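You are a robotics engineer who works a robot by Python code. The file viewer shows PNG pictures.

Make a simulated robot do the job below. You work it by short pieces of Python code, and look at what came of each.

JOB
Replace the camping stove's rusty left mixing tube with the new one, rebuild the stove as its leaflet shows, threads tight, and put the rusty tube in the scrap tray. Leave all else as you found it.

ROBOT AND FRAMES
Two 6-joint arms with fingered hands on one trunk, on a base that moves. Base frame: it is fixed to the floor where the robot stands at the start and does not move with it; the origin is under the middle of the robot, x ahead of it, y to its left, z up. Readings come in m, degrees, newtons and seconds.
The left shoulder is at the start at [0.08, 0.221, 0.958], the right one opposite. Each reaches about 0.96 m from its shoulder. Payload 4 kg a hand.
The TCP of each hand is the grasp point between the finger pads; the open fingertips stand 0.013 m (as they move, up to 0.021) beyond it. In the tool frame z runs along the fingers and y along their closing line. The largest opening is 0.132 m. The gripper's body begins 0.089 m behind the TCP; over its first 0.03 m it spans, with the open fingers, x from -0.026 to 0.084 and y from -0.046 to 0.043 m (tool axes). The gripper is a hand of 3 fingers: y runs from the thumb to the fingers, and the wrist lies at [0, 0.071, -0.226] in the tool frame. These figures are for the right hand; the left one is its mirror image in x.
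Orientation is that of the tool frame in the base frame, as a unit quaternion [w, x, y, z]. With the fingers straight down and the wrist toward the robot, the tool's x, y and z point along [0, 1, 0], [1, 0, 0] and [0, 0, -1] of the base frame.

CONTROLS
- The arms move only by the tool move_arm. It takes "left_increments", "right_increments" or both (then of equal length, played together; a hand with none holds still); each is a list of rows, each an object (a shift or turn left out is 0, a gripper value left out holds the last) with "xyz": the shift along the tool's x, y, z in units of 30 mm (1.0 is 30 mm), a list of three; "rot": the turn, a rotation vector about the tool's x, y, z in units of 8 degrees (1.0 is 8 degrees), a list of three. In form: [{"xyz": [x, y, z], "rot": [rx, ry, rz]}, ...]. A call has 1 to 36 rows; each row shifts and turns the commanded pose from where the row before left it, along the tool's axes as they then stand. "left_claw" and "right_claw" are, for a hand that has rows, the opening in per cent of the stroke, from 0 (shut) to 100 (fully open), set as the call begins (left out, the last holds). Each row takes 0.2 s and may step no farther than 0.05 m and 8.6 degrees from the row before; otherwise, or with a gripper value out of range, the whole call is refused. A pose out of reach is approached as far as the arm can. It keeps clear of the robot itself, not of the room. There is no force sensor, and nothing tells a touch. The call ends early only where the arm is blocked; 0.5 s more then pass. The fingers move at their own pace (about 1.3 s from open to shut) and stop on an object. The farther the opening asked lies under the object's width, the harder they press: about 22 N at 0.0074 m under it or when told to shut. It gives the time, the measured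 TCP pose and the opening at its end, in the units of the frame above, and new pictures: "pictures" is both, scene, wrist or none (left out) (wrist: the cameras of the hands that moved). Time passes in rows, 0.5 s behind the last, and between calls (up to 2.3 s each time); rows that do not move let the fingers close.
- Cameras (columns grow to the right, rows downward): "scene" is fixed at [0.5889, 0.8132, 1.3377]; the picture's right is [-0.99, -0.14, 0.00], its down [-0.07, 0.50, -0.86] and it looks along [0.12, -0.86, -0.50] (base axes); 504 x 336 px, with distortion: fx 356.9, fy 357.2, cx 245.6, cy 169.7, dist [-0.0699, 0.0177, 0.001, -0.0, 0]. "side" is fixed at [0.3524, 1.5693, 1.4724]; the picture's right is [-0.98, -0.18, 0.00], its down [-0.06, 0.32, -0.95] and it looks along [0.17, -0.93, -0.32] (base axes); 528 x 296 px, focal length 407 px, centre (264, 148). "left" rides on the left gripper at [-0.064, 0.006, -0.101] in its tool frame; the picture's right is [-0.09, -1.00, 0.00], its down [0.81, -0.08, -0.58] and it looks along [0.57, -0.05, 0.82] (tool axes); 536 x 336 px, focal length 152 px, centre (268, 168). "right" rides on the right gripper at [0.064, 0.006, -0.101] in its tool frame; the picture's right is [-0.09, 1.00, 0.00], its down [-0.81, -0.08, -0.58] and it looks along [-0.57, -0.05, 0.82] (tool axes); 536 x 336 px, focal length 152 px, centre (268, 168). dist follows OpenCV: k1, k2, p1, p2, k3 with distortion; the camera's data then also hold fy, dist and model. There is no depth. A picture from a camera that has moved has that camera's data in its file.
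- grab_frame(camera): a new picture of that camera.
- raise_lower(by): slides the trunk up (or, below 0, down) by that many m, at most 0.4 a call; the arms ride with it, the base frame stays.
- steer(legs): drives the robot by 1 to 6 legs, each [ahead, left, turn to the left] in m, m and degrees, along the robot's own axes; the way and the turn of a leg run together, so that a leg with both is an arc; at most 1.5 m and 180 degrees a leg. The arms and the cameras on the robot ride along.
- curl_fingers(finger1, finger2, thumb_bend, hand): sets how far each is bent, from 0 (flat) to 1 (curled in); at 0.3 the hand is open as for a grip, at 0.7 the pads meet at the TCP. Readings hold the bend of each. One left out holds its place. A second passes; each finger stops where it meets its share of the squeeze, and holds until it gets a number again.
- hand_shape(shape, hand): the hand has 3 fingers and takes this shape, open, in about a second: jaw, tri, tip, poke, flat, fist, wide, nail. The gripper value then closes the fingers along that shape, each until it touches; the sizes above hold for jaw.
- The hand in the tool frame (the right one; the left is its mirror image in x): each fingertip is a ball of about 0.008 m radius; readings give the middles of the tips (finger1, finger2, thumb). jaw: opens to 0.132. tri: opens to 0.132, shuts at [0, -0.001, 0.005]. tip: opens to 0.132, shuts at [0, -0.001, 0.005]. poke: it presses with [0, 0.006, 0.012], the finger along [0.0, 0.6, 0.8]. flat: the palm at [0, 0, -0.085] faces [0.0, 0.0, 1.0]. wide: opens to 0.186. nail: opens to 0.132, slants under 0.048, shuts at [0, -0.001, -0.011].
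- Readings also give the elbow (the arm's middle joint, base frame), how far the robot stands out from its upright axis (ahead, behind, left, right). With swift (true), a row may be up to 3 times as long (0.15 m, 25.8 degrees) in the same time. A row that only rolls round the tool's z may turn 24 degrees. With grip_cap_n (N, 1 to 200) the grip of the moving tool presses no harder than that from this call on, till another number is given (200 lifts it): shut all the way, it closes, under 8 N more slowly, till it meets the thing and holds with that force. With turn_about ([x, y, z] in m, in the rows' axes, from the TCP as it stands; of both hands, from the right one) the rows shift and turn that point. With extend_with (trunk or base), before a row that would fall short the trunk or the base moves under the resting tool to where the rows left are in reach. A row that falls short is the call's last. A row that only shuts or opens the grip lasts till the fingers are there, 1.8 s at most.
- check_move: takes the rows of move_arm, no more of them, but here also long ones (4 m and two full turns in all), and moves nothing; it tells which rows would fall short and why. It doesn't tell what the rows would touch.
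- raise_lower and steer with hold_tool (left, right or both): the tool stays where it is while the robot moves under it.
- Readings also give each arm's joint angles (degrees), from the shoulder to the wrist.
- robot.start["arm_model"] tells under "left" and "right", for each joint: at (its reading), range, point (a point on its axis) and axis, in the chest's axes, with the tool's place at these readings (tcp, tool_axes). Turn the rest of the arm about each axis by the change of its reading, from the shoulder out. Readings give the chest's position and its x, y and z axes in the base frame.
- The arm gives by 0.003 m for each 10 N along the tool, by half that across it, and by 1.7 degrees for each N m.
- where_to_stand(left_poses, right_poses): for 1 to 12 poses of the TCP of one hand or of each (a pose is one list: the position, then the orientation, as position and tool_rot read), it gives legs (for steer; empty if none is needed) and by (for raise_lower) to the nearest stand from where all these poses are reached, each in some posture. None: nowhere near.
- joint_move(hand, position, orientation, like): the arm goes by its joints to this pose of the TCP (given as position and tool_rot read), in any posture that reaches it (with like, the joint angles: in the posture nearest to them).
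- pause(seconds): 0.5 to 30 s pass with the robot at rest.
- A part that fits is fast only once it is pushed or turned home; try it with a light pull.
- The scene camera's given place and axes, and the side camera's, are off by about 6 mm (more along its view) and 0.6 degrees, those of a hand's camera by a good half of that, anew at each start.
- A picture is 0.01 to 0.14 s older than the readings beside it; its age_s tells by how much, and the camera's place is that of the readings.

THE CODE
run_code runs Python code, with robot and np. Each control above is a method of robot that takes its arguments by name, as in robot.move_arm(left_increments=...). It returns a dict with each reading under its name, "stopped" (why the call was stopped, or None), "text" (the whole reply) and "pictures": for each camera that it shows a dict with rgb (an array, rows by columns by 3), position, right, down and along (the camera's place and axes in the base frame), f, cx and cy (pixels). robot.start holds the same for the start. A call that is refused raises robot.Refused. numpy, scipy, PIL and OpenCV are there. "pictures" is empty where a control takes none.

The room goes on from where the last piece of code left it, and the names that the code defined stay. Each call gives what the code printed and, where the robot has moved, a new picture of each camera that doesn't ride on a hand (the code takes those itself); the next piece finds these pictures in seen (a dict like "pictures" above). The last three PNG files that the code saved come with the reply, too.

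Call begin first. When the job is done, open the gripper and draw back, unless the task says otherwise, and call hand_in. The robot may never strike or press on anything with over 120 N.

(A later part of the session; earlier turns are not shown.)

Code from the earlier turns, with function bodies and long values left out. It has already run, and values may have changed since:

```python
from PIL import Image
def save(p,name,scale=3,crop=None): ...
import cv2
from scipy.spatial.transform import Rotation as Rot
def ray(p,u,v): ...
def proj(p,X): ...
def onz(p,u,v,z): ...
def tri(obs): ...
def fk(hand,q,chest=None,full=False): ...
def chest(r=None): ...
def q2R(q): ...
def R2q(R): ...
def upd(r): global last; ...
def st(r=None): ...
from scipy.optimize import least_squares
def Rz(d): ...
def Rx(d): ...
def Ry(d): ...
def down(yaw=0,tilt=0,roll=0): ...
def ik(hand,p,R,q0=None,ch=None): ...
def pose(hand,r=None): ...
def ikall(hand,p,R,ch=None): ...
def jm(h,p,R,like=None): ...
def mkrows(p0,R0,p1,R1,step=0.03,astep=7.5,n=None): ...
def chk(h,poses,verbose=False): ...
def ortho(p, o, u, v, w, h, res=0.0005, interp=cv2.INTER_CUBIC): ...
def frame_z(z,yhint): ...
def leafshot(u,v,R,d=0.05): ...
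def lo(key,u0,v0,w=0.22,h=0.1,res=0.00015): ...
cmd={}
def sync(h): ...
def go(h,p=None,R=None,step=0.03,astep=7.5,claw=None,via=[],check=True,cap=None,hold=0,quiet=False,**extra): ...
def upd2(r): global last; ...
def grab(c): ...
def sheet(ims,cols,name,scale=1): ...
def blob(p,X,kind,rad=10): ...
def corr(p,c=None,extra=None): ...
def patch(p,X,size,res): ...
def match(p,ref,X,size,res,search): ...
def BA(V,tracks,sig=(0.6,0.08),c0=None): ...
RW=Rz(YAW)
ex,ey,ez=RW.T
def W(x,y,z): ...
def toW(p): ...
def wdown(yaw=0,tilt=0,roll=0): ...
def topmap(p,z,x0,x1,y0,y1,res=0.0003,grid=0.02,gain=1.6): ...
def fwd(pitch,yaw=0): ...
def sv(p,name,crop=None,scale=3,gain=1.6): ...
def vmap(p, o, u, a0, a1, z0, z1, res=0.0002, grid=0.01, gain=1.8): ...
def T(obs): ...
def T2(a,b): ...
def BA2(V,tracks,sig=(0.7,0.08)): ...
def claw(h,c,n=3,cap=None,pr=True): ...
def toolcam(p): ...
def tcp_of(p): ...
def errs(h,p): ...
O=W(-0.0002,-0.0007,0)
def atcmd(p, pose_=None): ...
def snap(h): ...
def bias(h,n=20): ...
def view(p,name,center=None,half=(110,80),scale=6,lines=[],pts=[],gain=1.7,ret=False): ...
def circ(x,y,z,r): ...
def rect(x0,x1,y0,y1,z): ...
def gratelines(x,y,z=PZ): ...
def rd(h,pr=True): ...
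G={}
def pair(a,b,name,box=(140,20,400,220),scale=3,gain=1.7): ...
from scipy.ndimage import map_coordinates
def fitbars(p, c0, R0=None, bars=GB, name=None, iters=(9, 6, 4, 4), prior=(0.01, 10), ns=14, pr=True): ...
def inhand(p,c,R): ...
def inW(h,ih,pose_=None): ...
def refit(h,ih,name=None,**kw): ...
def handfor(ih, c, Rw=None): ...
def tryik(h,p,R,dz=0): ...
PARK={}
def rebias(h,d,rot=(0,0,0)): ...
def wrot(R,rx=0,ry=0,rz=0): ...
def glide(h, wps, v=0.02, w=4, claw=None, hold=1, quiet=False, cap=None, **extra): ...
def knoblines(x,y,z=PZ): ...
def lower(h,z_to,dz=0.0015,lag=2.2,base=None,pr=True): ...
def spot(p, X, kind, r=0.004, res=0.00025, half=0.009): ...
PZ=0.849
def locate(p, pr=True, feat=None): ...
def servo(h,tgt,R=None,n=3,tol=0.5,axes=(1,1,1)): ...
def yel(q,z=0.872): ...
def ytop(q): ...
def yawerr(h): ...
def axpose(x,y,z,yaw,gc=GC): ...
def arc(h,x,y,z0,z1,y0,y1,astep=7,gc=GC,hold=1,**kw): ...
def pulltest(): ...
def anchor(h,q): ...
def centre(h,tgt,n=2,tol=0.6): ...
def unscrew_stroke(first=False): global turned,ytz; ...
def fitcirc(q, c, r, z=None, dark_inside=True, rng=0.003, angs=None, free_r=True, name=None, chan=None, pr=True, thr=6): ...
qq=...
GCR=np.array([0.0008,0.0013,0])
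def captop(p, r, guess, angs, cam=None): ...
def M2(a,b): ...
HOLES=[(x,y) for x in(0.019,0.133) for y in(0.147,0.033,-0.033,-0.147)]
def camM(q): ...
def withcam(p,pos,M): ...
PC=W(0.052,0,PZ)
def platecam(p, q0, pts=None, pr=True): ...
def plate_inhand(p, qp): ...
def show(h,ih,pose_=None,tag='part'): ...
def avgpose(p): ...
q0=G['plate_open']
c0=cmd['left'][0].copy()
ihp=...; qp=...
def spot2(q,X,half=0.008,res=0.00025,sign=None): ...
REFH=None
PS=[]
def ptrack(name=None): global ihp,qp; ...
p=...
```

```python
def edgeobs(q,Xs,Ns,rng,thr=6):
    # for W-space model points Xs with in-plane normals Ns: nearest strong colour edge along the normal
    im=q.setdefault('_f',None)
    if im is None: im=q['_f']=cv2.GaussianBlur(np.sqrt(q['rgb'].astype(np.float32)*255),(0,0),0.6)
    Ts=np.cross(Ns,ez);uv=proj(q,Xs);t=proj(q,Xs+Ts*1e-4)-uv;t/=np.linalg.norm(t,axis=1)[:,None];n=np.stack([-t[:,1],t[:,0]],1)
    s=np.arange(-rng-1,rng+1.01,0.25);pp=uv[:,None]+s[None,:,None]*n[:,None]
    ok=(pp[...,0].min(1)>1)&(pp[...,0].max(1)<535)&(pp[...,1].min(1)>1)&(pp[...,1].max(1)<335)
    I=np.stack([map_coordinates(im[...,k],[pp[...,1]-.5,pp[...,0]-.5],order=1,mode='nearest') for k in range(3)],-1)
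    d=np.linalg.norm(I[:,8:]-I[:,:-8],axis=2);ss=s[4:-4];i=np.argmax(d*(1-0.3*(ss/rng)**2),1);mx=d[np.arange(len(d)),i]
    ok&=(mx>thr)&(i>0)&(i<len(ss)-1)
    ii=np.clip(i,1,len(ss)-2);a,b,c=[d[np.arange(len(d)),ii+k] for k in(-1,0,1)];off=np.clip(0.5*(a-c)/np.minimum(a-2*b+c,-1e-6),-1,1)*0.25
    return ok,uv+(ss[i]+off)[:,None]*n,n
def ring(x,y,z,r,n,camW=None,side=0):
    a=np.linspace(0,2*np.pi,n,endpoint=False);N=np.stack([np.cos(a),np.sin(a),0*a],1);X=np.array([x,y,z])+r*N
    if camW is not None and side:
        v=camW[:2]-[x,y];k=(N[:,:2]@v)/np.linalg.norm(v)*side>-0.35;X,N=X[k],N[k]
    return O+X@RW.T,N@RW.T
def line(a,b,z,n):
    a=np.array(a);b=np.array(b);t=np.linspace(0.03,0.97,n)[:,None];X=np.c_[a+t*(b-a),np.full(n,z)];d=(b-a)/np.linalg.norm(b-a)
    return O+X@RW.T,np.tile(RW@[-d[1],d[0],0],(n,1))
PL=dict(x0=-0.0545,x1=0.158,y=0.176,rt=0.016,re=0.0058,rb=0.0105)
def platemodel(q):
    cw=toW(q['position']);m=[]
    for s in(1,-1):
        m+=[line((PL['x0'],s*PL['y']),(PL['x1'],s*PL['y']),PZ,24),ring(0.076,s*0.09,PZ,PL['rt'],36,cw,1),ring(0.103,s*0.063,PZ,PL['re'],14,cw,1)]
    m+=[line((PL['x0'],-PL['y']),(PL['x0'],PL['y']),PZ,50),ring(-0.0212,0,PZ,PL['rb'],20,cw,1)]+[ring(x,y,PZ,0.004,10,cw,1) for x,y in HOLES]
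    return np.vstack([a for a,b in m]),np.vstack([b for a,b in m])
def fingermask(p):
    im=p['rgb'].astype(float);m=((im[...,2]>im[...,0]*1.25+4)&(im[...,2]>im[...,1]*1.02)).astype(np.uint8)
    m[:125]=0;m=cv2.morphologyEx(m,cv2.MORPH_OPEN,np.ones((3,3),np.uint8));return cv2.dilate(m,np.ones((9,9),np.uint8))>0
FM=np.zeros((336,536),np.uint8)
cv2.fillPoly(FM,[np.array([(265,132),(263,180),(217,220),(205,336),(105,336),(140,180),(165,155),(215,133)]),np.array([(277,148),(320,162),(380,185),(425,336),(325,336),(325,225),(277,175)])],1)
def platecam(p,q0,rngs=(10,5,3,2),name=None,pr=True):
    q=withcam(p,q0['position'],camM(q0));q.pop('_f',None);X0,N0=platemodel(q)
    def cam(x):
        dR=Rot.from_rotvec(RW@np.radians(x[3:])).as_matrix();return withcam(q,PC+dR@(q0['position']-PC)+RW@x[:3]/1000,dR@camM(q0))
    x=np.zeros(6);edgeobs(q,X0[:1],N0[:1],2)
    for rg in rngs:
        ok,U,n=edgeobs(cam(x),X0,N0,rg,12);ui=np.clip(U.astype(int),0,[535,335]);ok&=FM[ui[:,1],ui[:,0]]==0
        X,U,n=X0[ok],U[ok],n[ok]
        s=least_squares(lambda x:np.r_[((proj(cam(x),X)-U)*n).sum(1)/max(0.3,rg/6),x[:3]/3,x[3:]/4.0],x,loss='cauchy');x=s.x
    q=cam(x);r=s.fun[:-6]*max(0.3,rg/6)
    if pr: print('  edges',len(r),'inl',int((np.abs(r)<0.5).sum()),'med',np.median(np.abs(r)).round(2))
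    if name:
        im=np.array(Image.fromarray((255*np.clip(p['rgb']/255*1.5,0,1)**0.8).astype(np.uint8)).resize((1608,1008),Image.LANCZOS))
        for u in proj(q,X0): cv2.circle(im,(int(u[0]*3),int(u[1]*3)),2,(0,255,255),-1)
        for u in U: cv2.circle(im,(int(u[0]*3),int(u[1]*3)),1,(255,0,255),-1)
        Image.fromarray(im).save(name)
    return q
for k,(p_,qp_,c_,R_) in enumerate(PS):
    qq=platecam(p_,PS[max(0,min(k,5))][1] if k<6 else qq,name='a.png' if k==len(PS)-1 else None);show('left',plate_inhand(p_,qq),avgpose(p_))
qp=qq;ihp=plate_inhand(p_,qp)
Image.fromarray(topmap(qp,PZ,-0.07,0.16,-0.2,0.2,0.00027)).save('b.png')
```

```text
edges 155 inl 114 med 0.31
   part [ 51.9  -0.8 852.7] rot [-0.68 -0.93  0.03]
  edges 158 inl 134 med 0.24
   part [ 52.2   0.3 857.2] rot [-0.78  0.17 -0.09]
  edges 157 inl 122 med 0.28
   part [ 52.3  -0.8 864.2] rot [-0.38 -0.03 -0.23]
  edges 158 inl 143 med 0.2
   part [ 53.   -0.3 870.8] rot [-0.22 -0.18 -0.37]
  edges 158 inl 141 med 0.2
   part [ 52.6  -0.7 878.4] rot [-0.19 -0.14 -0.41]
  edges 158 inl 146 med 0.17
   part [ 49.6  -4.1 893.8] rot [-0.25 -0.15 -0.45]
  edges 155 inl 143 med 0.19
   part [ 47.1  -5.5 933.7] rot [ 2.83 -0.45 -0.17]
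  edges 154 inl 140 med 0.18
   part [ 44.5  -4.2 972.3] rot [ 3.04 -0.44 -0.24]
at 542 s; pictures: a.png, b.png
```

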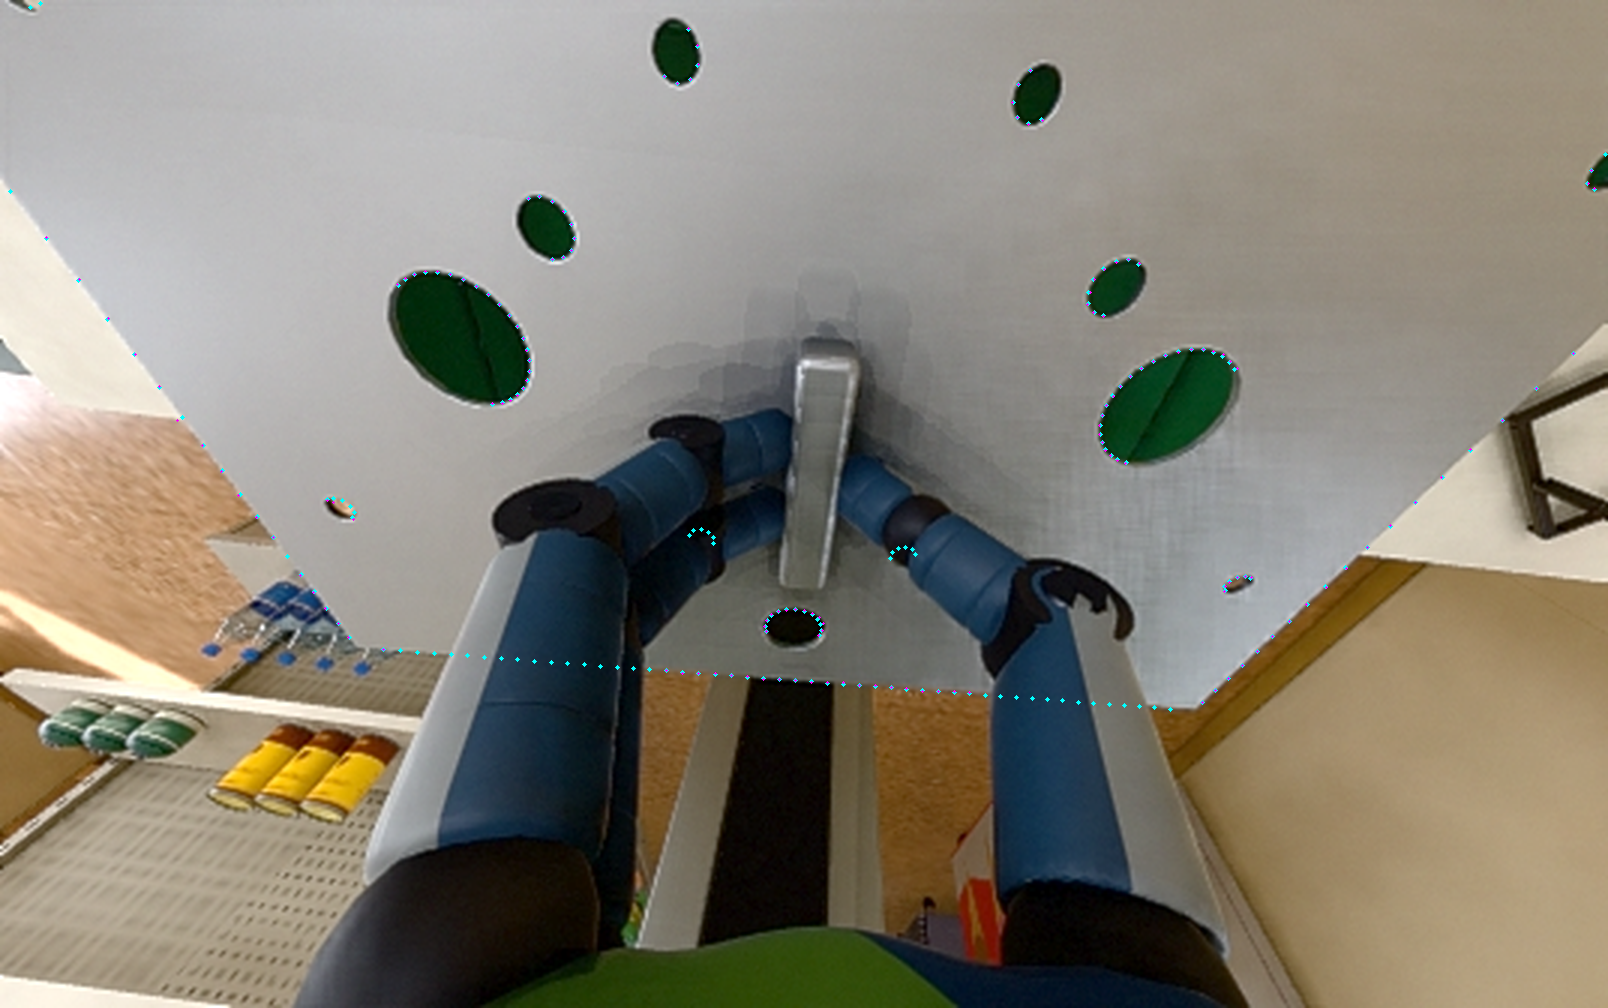

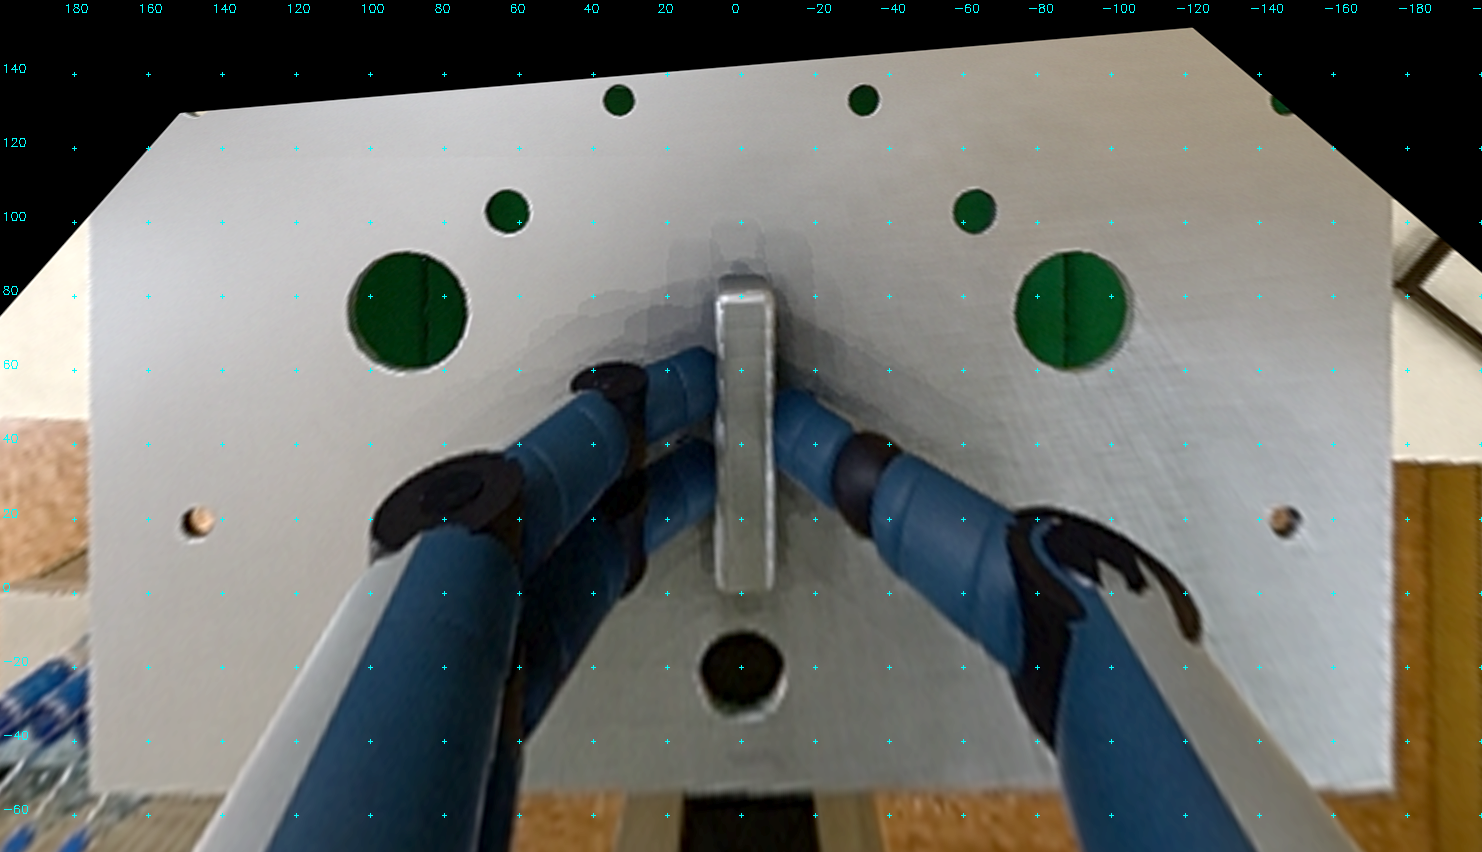

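```python
PL['x0']=-0.0538
def ptrack(name=None,rngs=(10,5,3,2)):
    global qp,ihp
    p=rd('left');qp=platecam(p,qp,rngs,name=name);ihp=plate_inhand(p,qp);c,R=show('left',ihp,avgpose(p));PS.append((p,qp,c,R));return p
glide('left',[handfor(ihp,[0.04,0.0,0.978],Rx(1.5)),handfor(ihp,[0.03,0.2,0.978],Rz(18)@Rx(1.5)),handfor(ihp,[0.02,0.42,0.975],Rz(30)@Rx(1.5))],v=0.015,w=2.5)
ptrack()
glide('left',[handfor(ihp,[0.015,0.41,0.89],Rz(14)),handfor(ihp,[0.012,0.40,0.855],Rz(4)),handfor(ihp,[0.012,0.395,0.83],Rz(0))],v=0.012,w=2.5)
ptrack('a.png')
```

```text
left at [0.615  0.368  0.9896] err mm [ 1.5 -1.5 -0.5] rot err [ 0.2  0.1 -0.2] open 0.0109 t 549.7
 cmd [ 20.2 419.7 990.1] err [ 0.9 -1.5 -0.7] rot [ 0.25  0.08 -0.3 ] open 0.0109 chest z 1.4784 t 549.7
  edges 150 inl 104 med 0.27
   part [ 21.  418.5 974. ] rot [ 0.91  0.83 30.09]
left at [0.6017 0.3442 0.8461] err mm [ 0.1 -1.9  0.6] rot err [ 0.1  0.1 -0.1] open 0.0109 t 553.6
 cmd [ 11.8 395.  845.5] err [ 0.5 -2.7 -0.2] rot [ 0.09  0.12 -0.16] open 0.0109 chest z 1.4784 t 553.6
  edges 154 inl 123 med 0.24
   part [ 12.3 392.4 829.9] rot [-0.   0.1 -0.1]
at 554 s; pictures: scene, side, a.png
```

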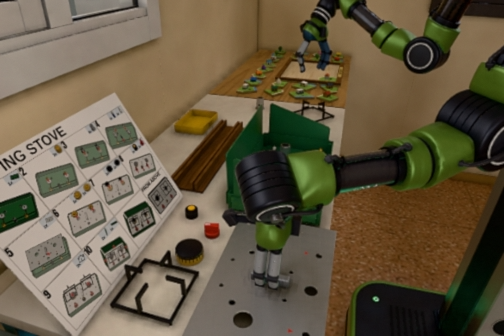

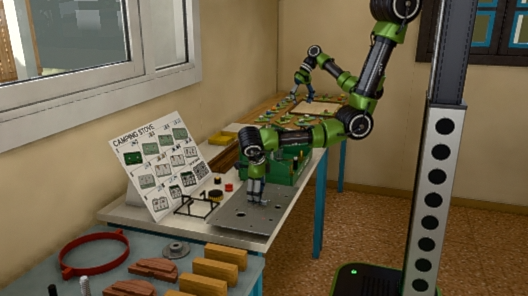

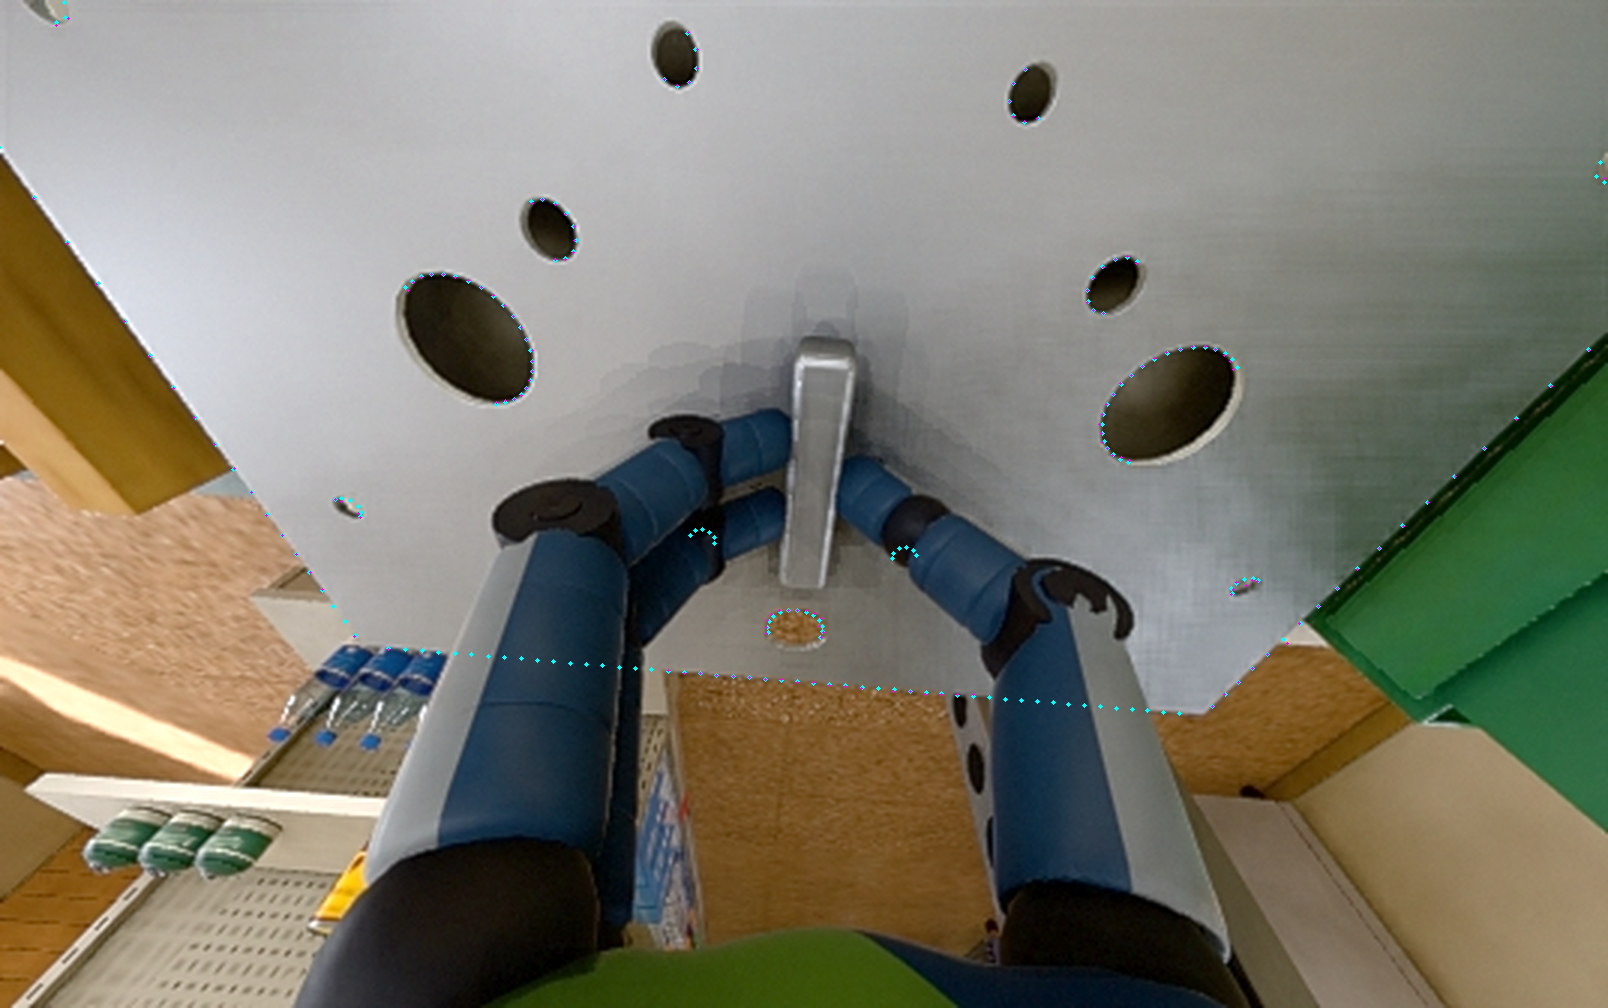

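```python
go('left',*handfor(ihp,[0.025,0.395,0.81]),step=0.005,hold=1,quiet=True);ptrack()
zc,p=lower('left',0.8135,dz=0.002,lag=1.8,base=-0.3)
ptrack()
go('left',cmd['left'][0]+[0,0,0.002],hold=1,quiet=True)
claw('left',26);PARK['plate']=cmd['left'];G['plate_park']=ptrack();PARK['plate_pose']=PS[-1][2:]
go('left',cmd['left'][0]+[0,0,0.04],step=0.008,quiet=True)
glide('left',[(W(0.04,0.38,0.93),wdown(115)),(W(0.06,0.3,1.02),wdown(120)),(W(0.06,0.07,1.0),wdown(90)),(W(0.06,0.07,0.93),wdown(90))],claw=100,v=0.025,hold=2)
H3=[rd('left')]
glide('left',[(W(0.06,-0.07,0.93),wdown(90))],hold=2);H3.append(rd('left'))
sv(H3[0],'a.png');sv(H3[1],'b.png')
```

```text
cmd [ 24.9 394.9 825.4] err [ 0.9 -0.6  0.3] rot [-0.11  0.06 -0.09] open 0.0109 chest z 1.4784 t 555.1
  edges 154 inl 126 med 0.25
   part [ 25.9 394.2 810.2] rot [-0.05  0.01 -0.13]
 cmd [ 24.9 394.9 823.4] err [ 0.3 -0.7  0.4] rot [-0.05  0.09 -0.09] open 0.0109 chest z 1.4784 t 555.7
 cmd [ 24.9 394.9 821.4] err [ 0.  -1.6  0.1] rot [-0.04  0.14 -0.08] open 0.0109 chest z 1.4784 t 556.2
 cmd [ 24.9 394.9 819.4] err [ 0.1 -1.2  0.2] rot [-0.07  0.13 -0.08] open 0.0109 chest z 1.4784 t 556.8
 cmd [ 24.9 394.9 817.4] err [-0.1 -1.1  0.3] rot [-0.02  0.03 -0.09] open 0.0115 chest z 1.4784 t 557.3
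 cmd [ 24.9 394.9 815.4] err [-0.  -1.2  1.9] rot [ 0.08 -0.06 -0.09] open 0.0116 chest z 1.4774 t 557.9
 contact; actual z 0.8173
 cmd [ 24.9 394.9 815.4] err [-0.  -1.2  1.9] rot [ 0.08 -0.06 -0.09] open 0.0116 chest z 1.4774 t 557.9
  edges 144 inl 79 med 0.36
   part [ 25.3 393.5 803.2] rot [0.51 0.03 0.1 ]
left claw 26 open 0.0366 tips [[-12.2, 24.6, 4.5], [11.6, 25.0, 4.4], [0.5, -28.9, 4.1]] bend [0.6, 0.6, 0.58] t 560.5
 cmd [ 24.9 394.9 817.4] err [ 0.6 -2.5  0.5] rot [-0.19  0.07 -0.1 ] open 0.0366 chest z 1.4772 t 560.5
  edges 150 inl 83 med 0.43
   part [ 25.9 393.4 803.2] rot [0.54 0.13 0.11]
left at [0.6019 0.016  0.9286] err mm [-0.9 -1.6 -1.4] rot err [ 0.  0. -0.] open 0.131 t 568.7
 cmd [ 60.  70. 930.] err [-0.5 -1.8 -1.1] rot [ 0.04 -0.05 -0.09] open 0.131 chest z 1.4782 t 568.7
left at [ 0.5822 -0.1225  0.9279] err mm [-0.6 -1.6 -2.1] rot err [ 0.1 -0.  -0. ] open 0.131 t 571.4
 cmd [ 60. -70. 930.] err [-1.  -1.6 -2. ] rot [ 0.16 -0.05 -0.07] open 0.131 chest z 1.4774 t 571.4
at 571 s; pictures: scene, side, a.png, b.png
```

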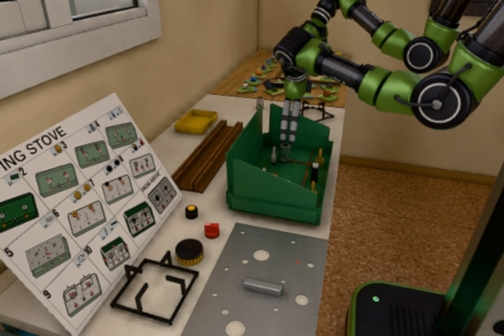

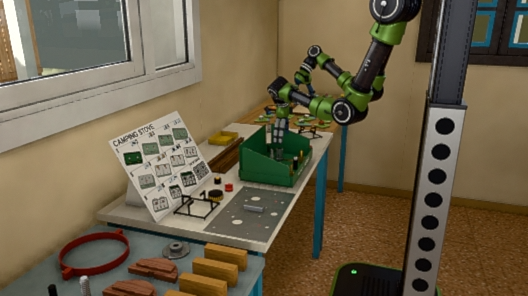

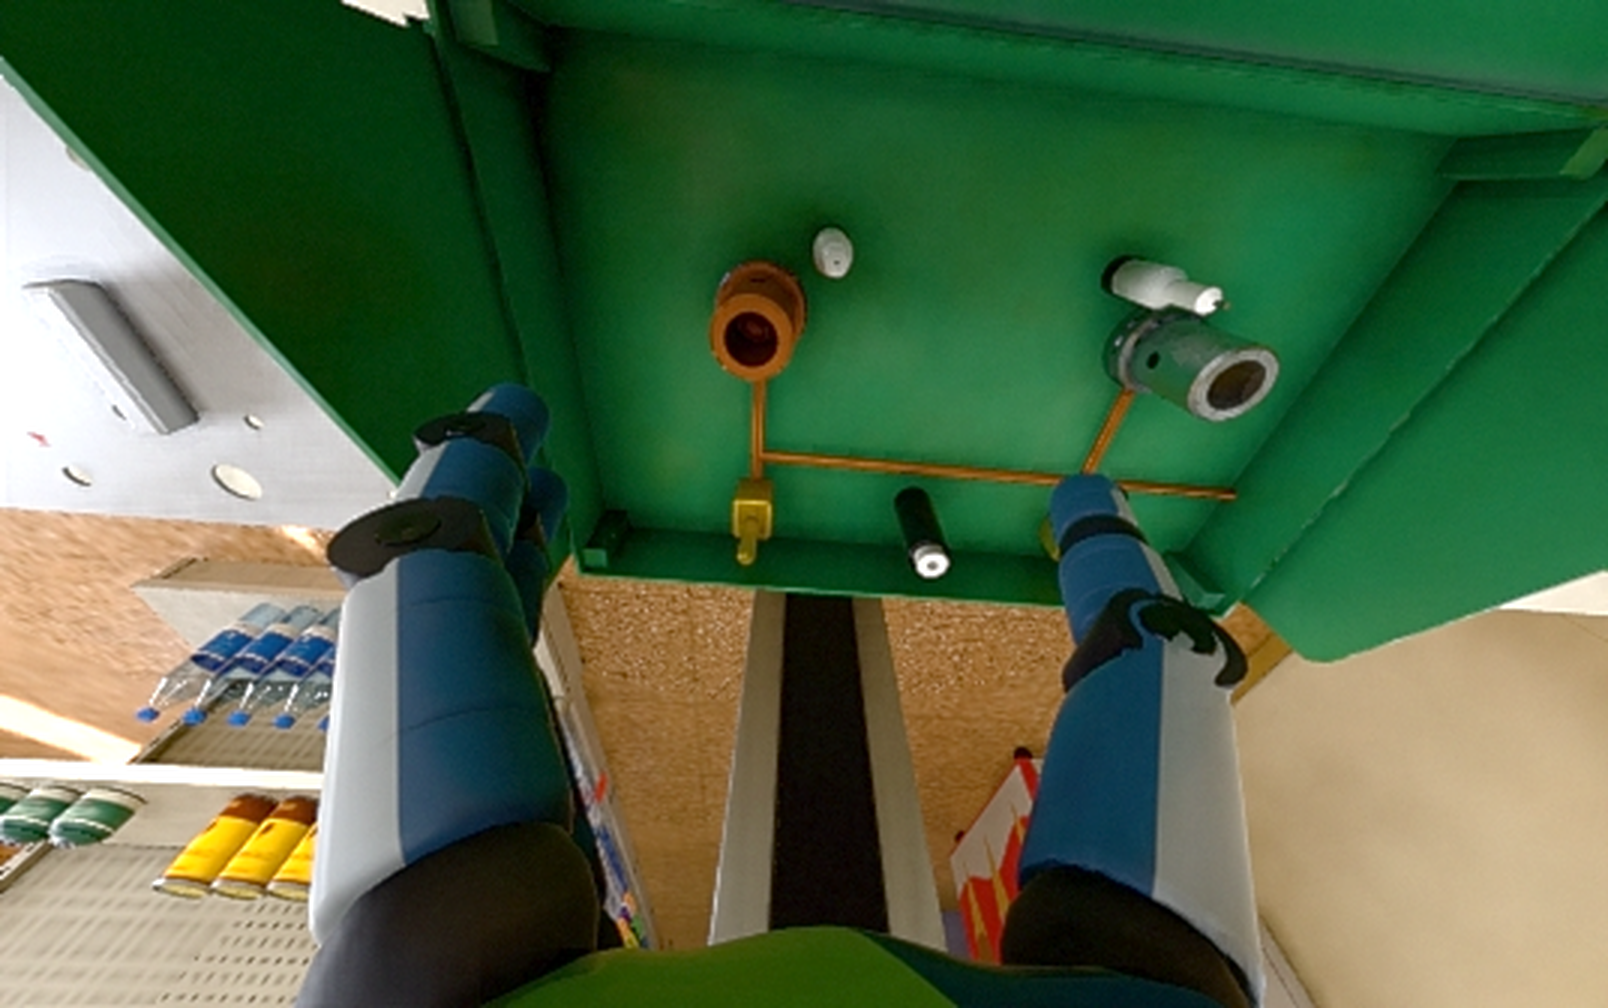

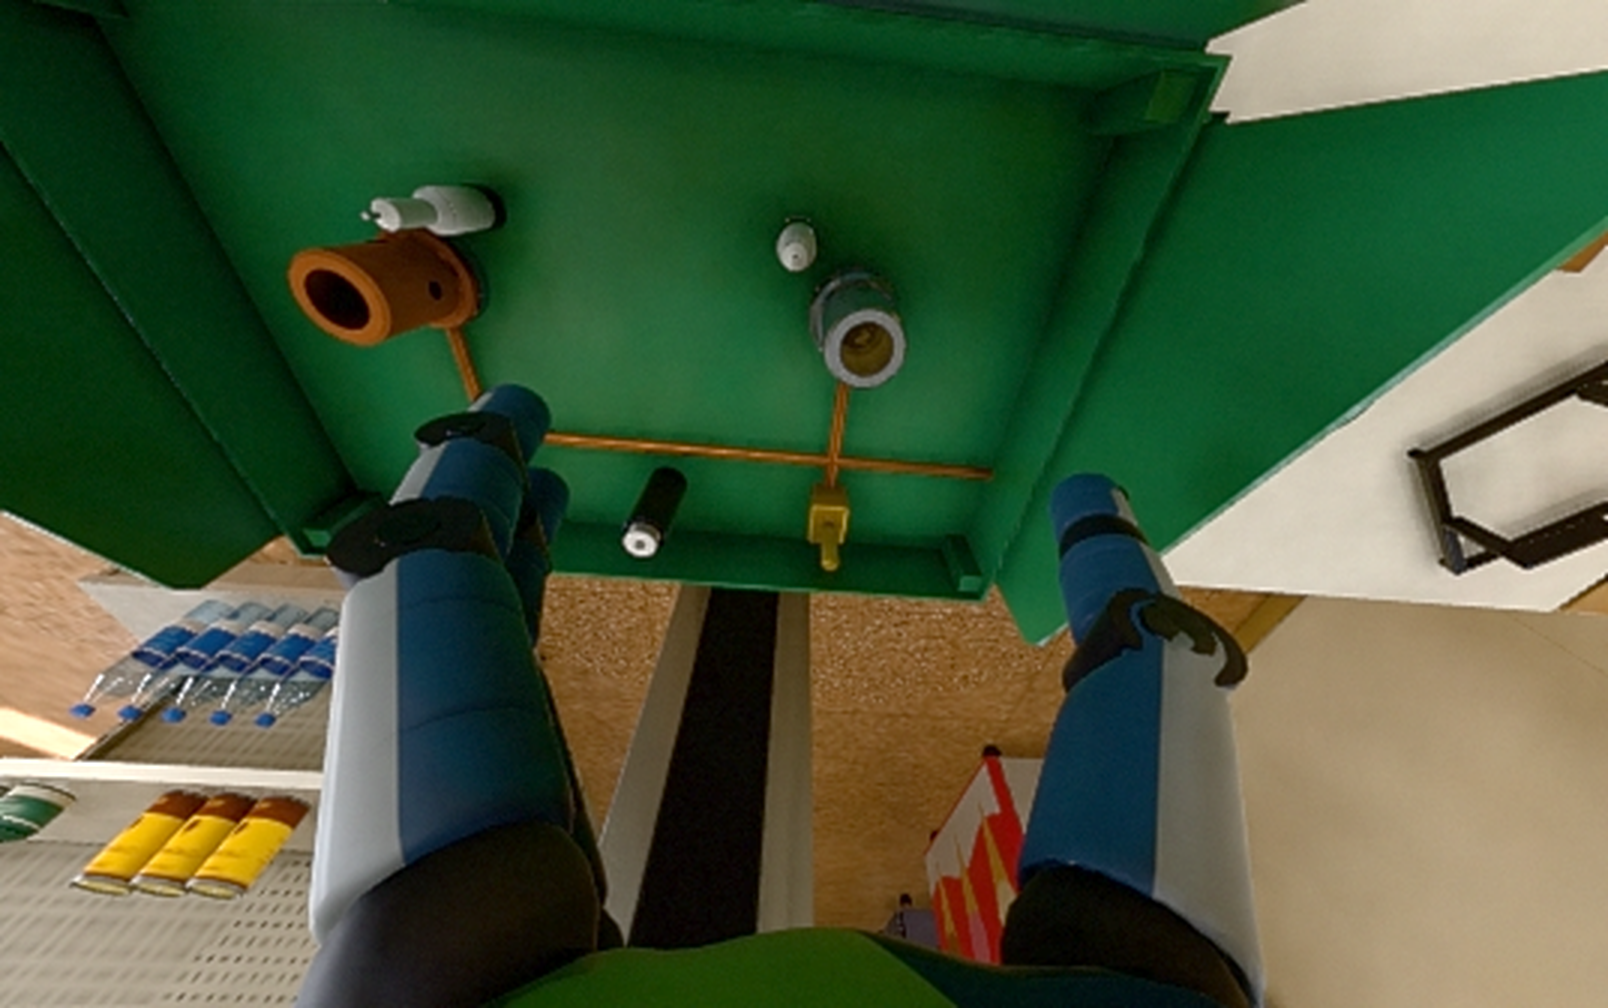

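```python
glide('left',[(W(0.0,0.0,0.95),wdown(90)),(W(-0.02,0.04,0.90),fwd(52,8))],hold=2);H3.append(rd('left'));sv(H3[-1],'a.png',(130,0,450,200),5)
glide('left',[(W(0.0,0.02,0.95),fwd(70,0)),(W(0.04,0.1,1.02),wdown(110)),(W(0.06,0.33,1.03),wdown(135))],v=0.025)
for dz in(0,-0.05,-0.1):
    print(dz,[tryik('right',W(0.259,-0.516,0.84),wdown(y),dz) for y in(-140,-160,-180)])
    print('   ',[tryik('right',W(0.077,0.09,z),wdown(-125),dz) for z in(0.85,1.01)],tryik('right',W(0.08,-0.3,1.02),wdown(-150),dz))
```

```text
left at [ 0.5185 -0.0011  0.8997] err mm [-0.8 -0.5 -0.3] rot err [ 0.2  0.2 -0.1] open 0.131 t 575.5
 cmd [-20.  40. 900.] err [-0.1 -1.1  0. ] rot [ 0.16  0.2  -0.05] open 0.131 chest z 1.4777 t 575.5
left at [0.6407 0.2746 1.0302] err mm [ 0.7 -0.3  0.2] rot err [ 0.2  0.1 -0.3] open 0.131 t 582.1
0 [([29.0, 49.0, 0.0, 12.0, 52.0, -44.0, 77.0], 0.29), ([29.0, 49.0, 0.0, 12.0, 52.0, -34.0, 94.0], 0.21), ([27.0, 49.0, 0.0, 12.0, 43.0, -24.0, 119.0], 0.148)]
    [([-33.0, 15.0, 0.0, 72.0, 18.0, -51.0, 151.0], 0.0), ([-33.0, 18.0, 0.0, 96.0, 14.0, -76.0, 159.0], 0.0)] ([16.0, 7.0, 0.0, 113.0, 27.0, -89.0, 142.0], 0.0)
-0.05 [([30.0, 54.0, 0.0, 12.0, 46.0, -53.0, 85.0], 0.148), ([29.0, 54.0, 0.0, 12.0, 44.0, -43.0, 104.0], 0.063), ([28.0, 52.0, 0.0, 16.0, 31.0, -36.0, 132.0], 0.0)]
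    [([-33.0, 15.0, 0.0, 82.0, 16.0, -60.0, 154.0], 0.0), ([-33.0, 20.0, 0.0, 101.0, 14.0, -84.0, 161.0], 0.0)] ([16.0, 10.0, 0.0, 118.0, 28.0, -97.0, 145.0], 0.0)
-0.1 [([31.0, 59.0, 0.0, 12.0, 43.0, -61.0, 91.0], 0.038), ([30.0, 49.0, 0.0, 32.0, 35.0, -57.0, 117.0], 0.0), ([28.0, 43.0, 0.0, 42.0, 23.0, -51.0, 144.0], 0.0)]
    [([-33.0, 15.0, 0.0, 89.0, 15.0, -67.0, 157.0], 0.0), ([-33.0, 24.0, 0.0, 105.0, 14.0, -91.0, 163.0], 0.0)] ([16.0, 15.0, 0.0, 121.0, 28.0, -104.0, 149.0], 0.0)
at 582 s; pictures: scene, side, a.png
```

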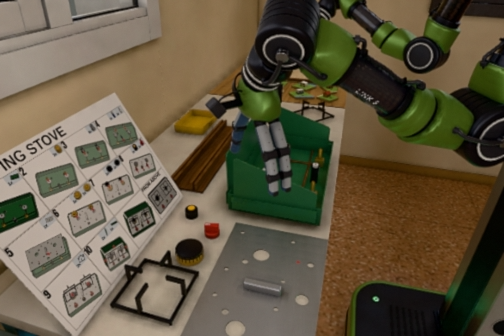

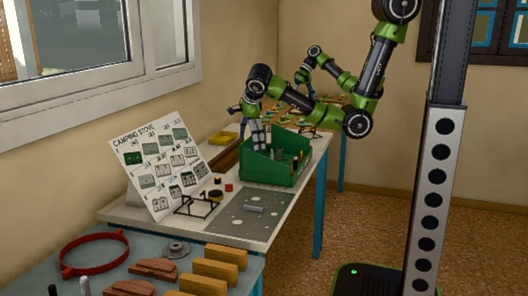

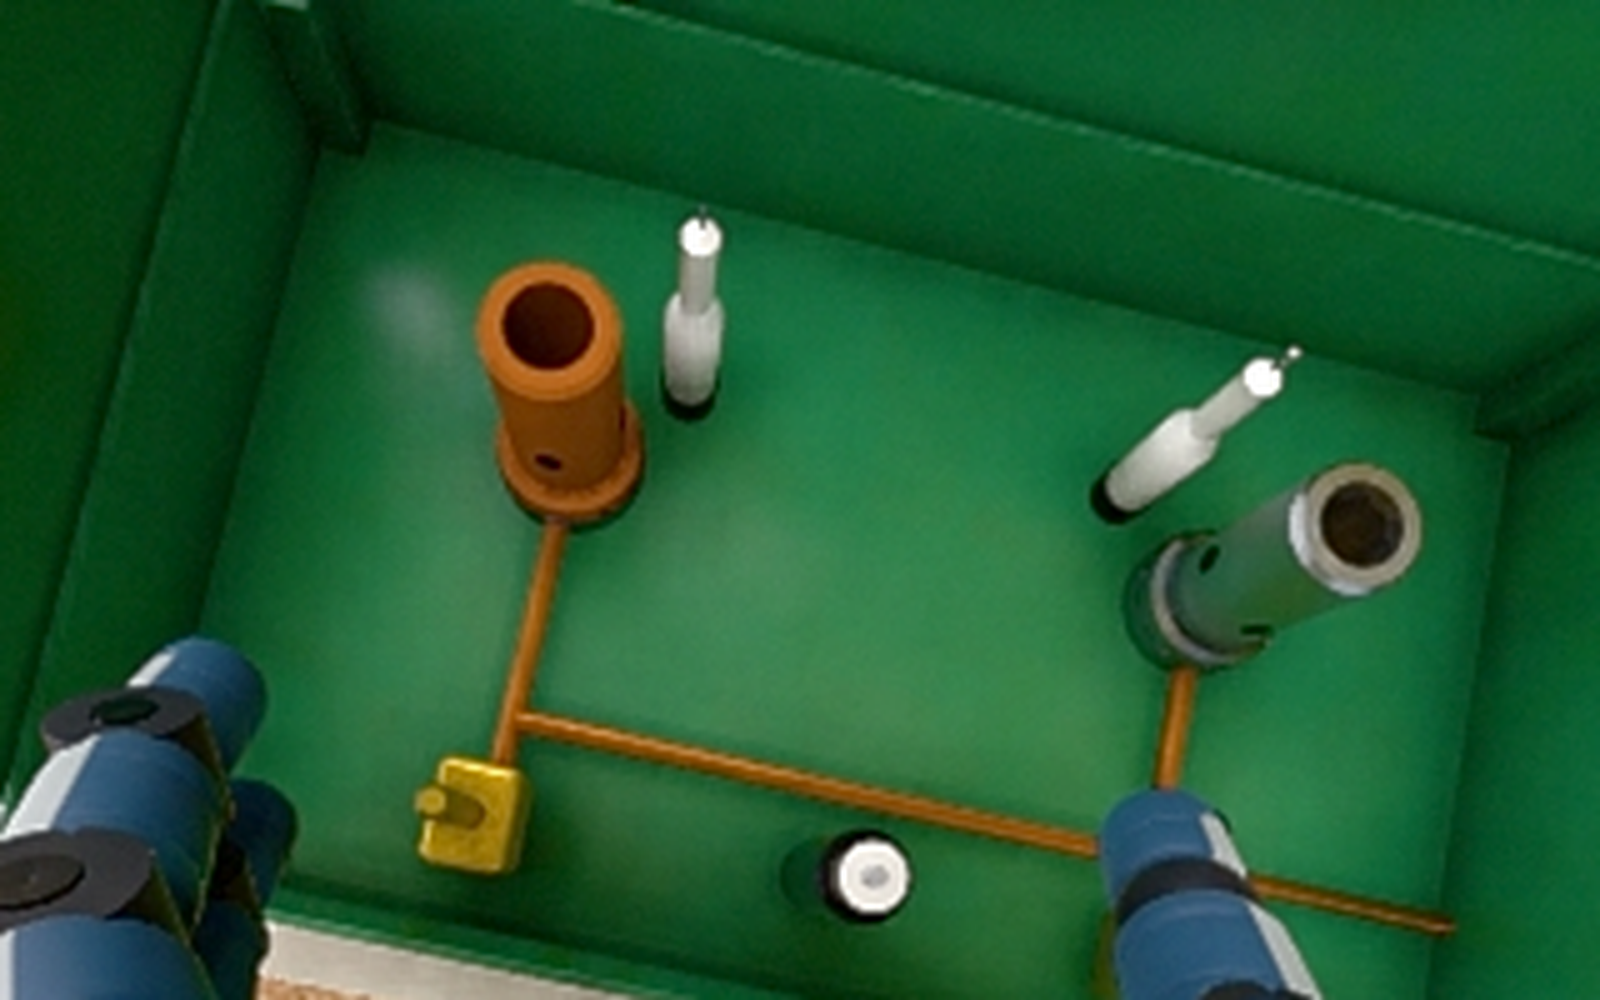

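```python
glide('left',[(W(0.06,0.42,0.97),wdown(165))],v=0.025)
glide('right',[(W(0.08,-0.38,0.98),wdown(-160))],v=0.025)
r=upd(robot.raise_lower(by=-0.10,hold_tool='both'));st()
rd('left');rd('right')
```

```text
left at [0.652  0.3611 0.9704] err mm [-0.9 -2.9  0.4] rot err [-0.2  0.3 -0.3] open 0.131 t 584.6
right at [ 0.5588 -0.4327  0.9794] err mm [ 0.6 -2.1 -0.6] rot err [ 0.4  0.3 -0. ] open 0.0597 t 587.0
time_s 589.1
left_position [0.6521, 0.3606, 0.9706]
left_tool_rot [0.0, -0.549, 0.836, 0.001]
left_opening 0.131
left_joint angles [31.4, 13.5, 0.0, 113.3, 28.2, -96.1, 143.9]
left_elbow [0.3147, 0.271, 1.0226]
right_position [0.5585, -0.4316, 0.9791]
right_tool_rot [-0.001, 0.775, -0.632, -0.003]
right_opening 0.0597
right_joint angles [25.8, 13.9, 0.0, 114.6, 27.6, -97.2, 146.1]
right_elbow [0.2446, -0.2854, 1.0206]
robot x, y, heading [0.0927, 0.0137, -7.7]
chest position [0.0934, 0.0142, 1.3776]
 cmd [ 60. 420. 970.] err [-0.3 -2.8  0.1] rot [ 0.07  0.06 -0.19] open 0.131 chest z 1.3776 t 589.1
 cmd [  80. -380.  980.] err [ 0.  -1.  -0.2] rot [ 0.2   0.21 -0.11] open 0.0597 chest z 1.3776 t 589.1
at 589 s; pictures: scene, side
```

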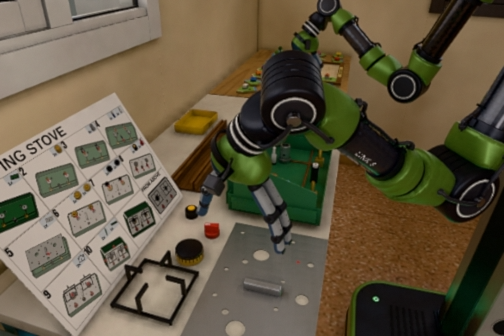

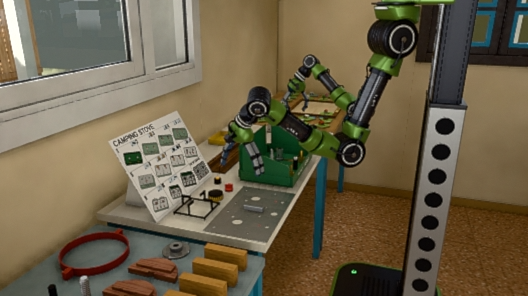

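```python
rebias('left',[0,-2,0]);rebias('right',[0,-0.8,0])
TX,TY=0.0769,0.0906
t,R=axpose(TX,TY,0.90,-125,GCR)
glide('right',[(W(0.06,-0.3,1.02),wdown(-145)),(W(0.06,-0.1,1.02),wdown(-130)),(t+[0,0,0.1],R),(t,R)],claw=33,hold=2,v=0.025)
p=rd('right');G['tube_hover']=p
CASE=[circ(0.077,-0.09,0.862,0.0092),circ(0.077,-0.09,0.862,0.0147),circ(TX,TY,0.862,0.0092),circ(TX,TY,0.862,0.0147),circ(0.104,0.064,0.862,0.004),circ(0.104,-0.0628,0.862,0.004),circ(-0.0211,0.0004,0.8638,0.007)]
view(p,'a.png',None,(268,168),3,CASE)
view(p,'b.png',W(TX,TY,0.85),(70,55),10,CASE+[circ(TX,TY,0.812,0.018)])
```

```text
right at [0.6237 0.0377 0.8992] err mm [ 0.9  0.6 -0.8] rot err [-0.   0.3 -0.5] open 0.0434 t 595.0
 cmd [ 77.   92.1 900. ] err [ 0.8  0.5 -0.5] rot [-0.14  0.2  -0.41] open 0.0434 chest z 1.3784 t 595.0
a.png crop 0 0 scale 3
b.png crop 199 82 scale 10
at 595 s; pictures: scene, side, a.png, b.png
```

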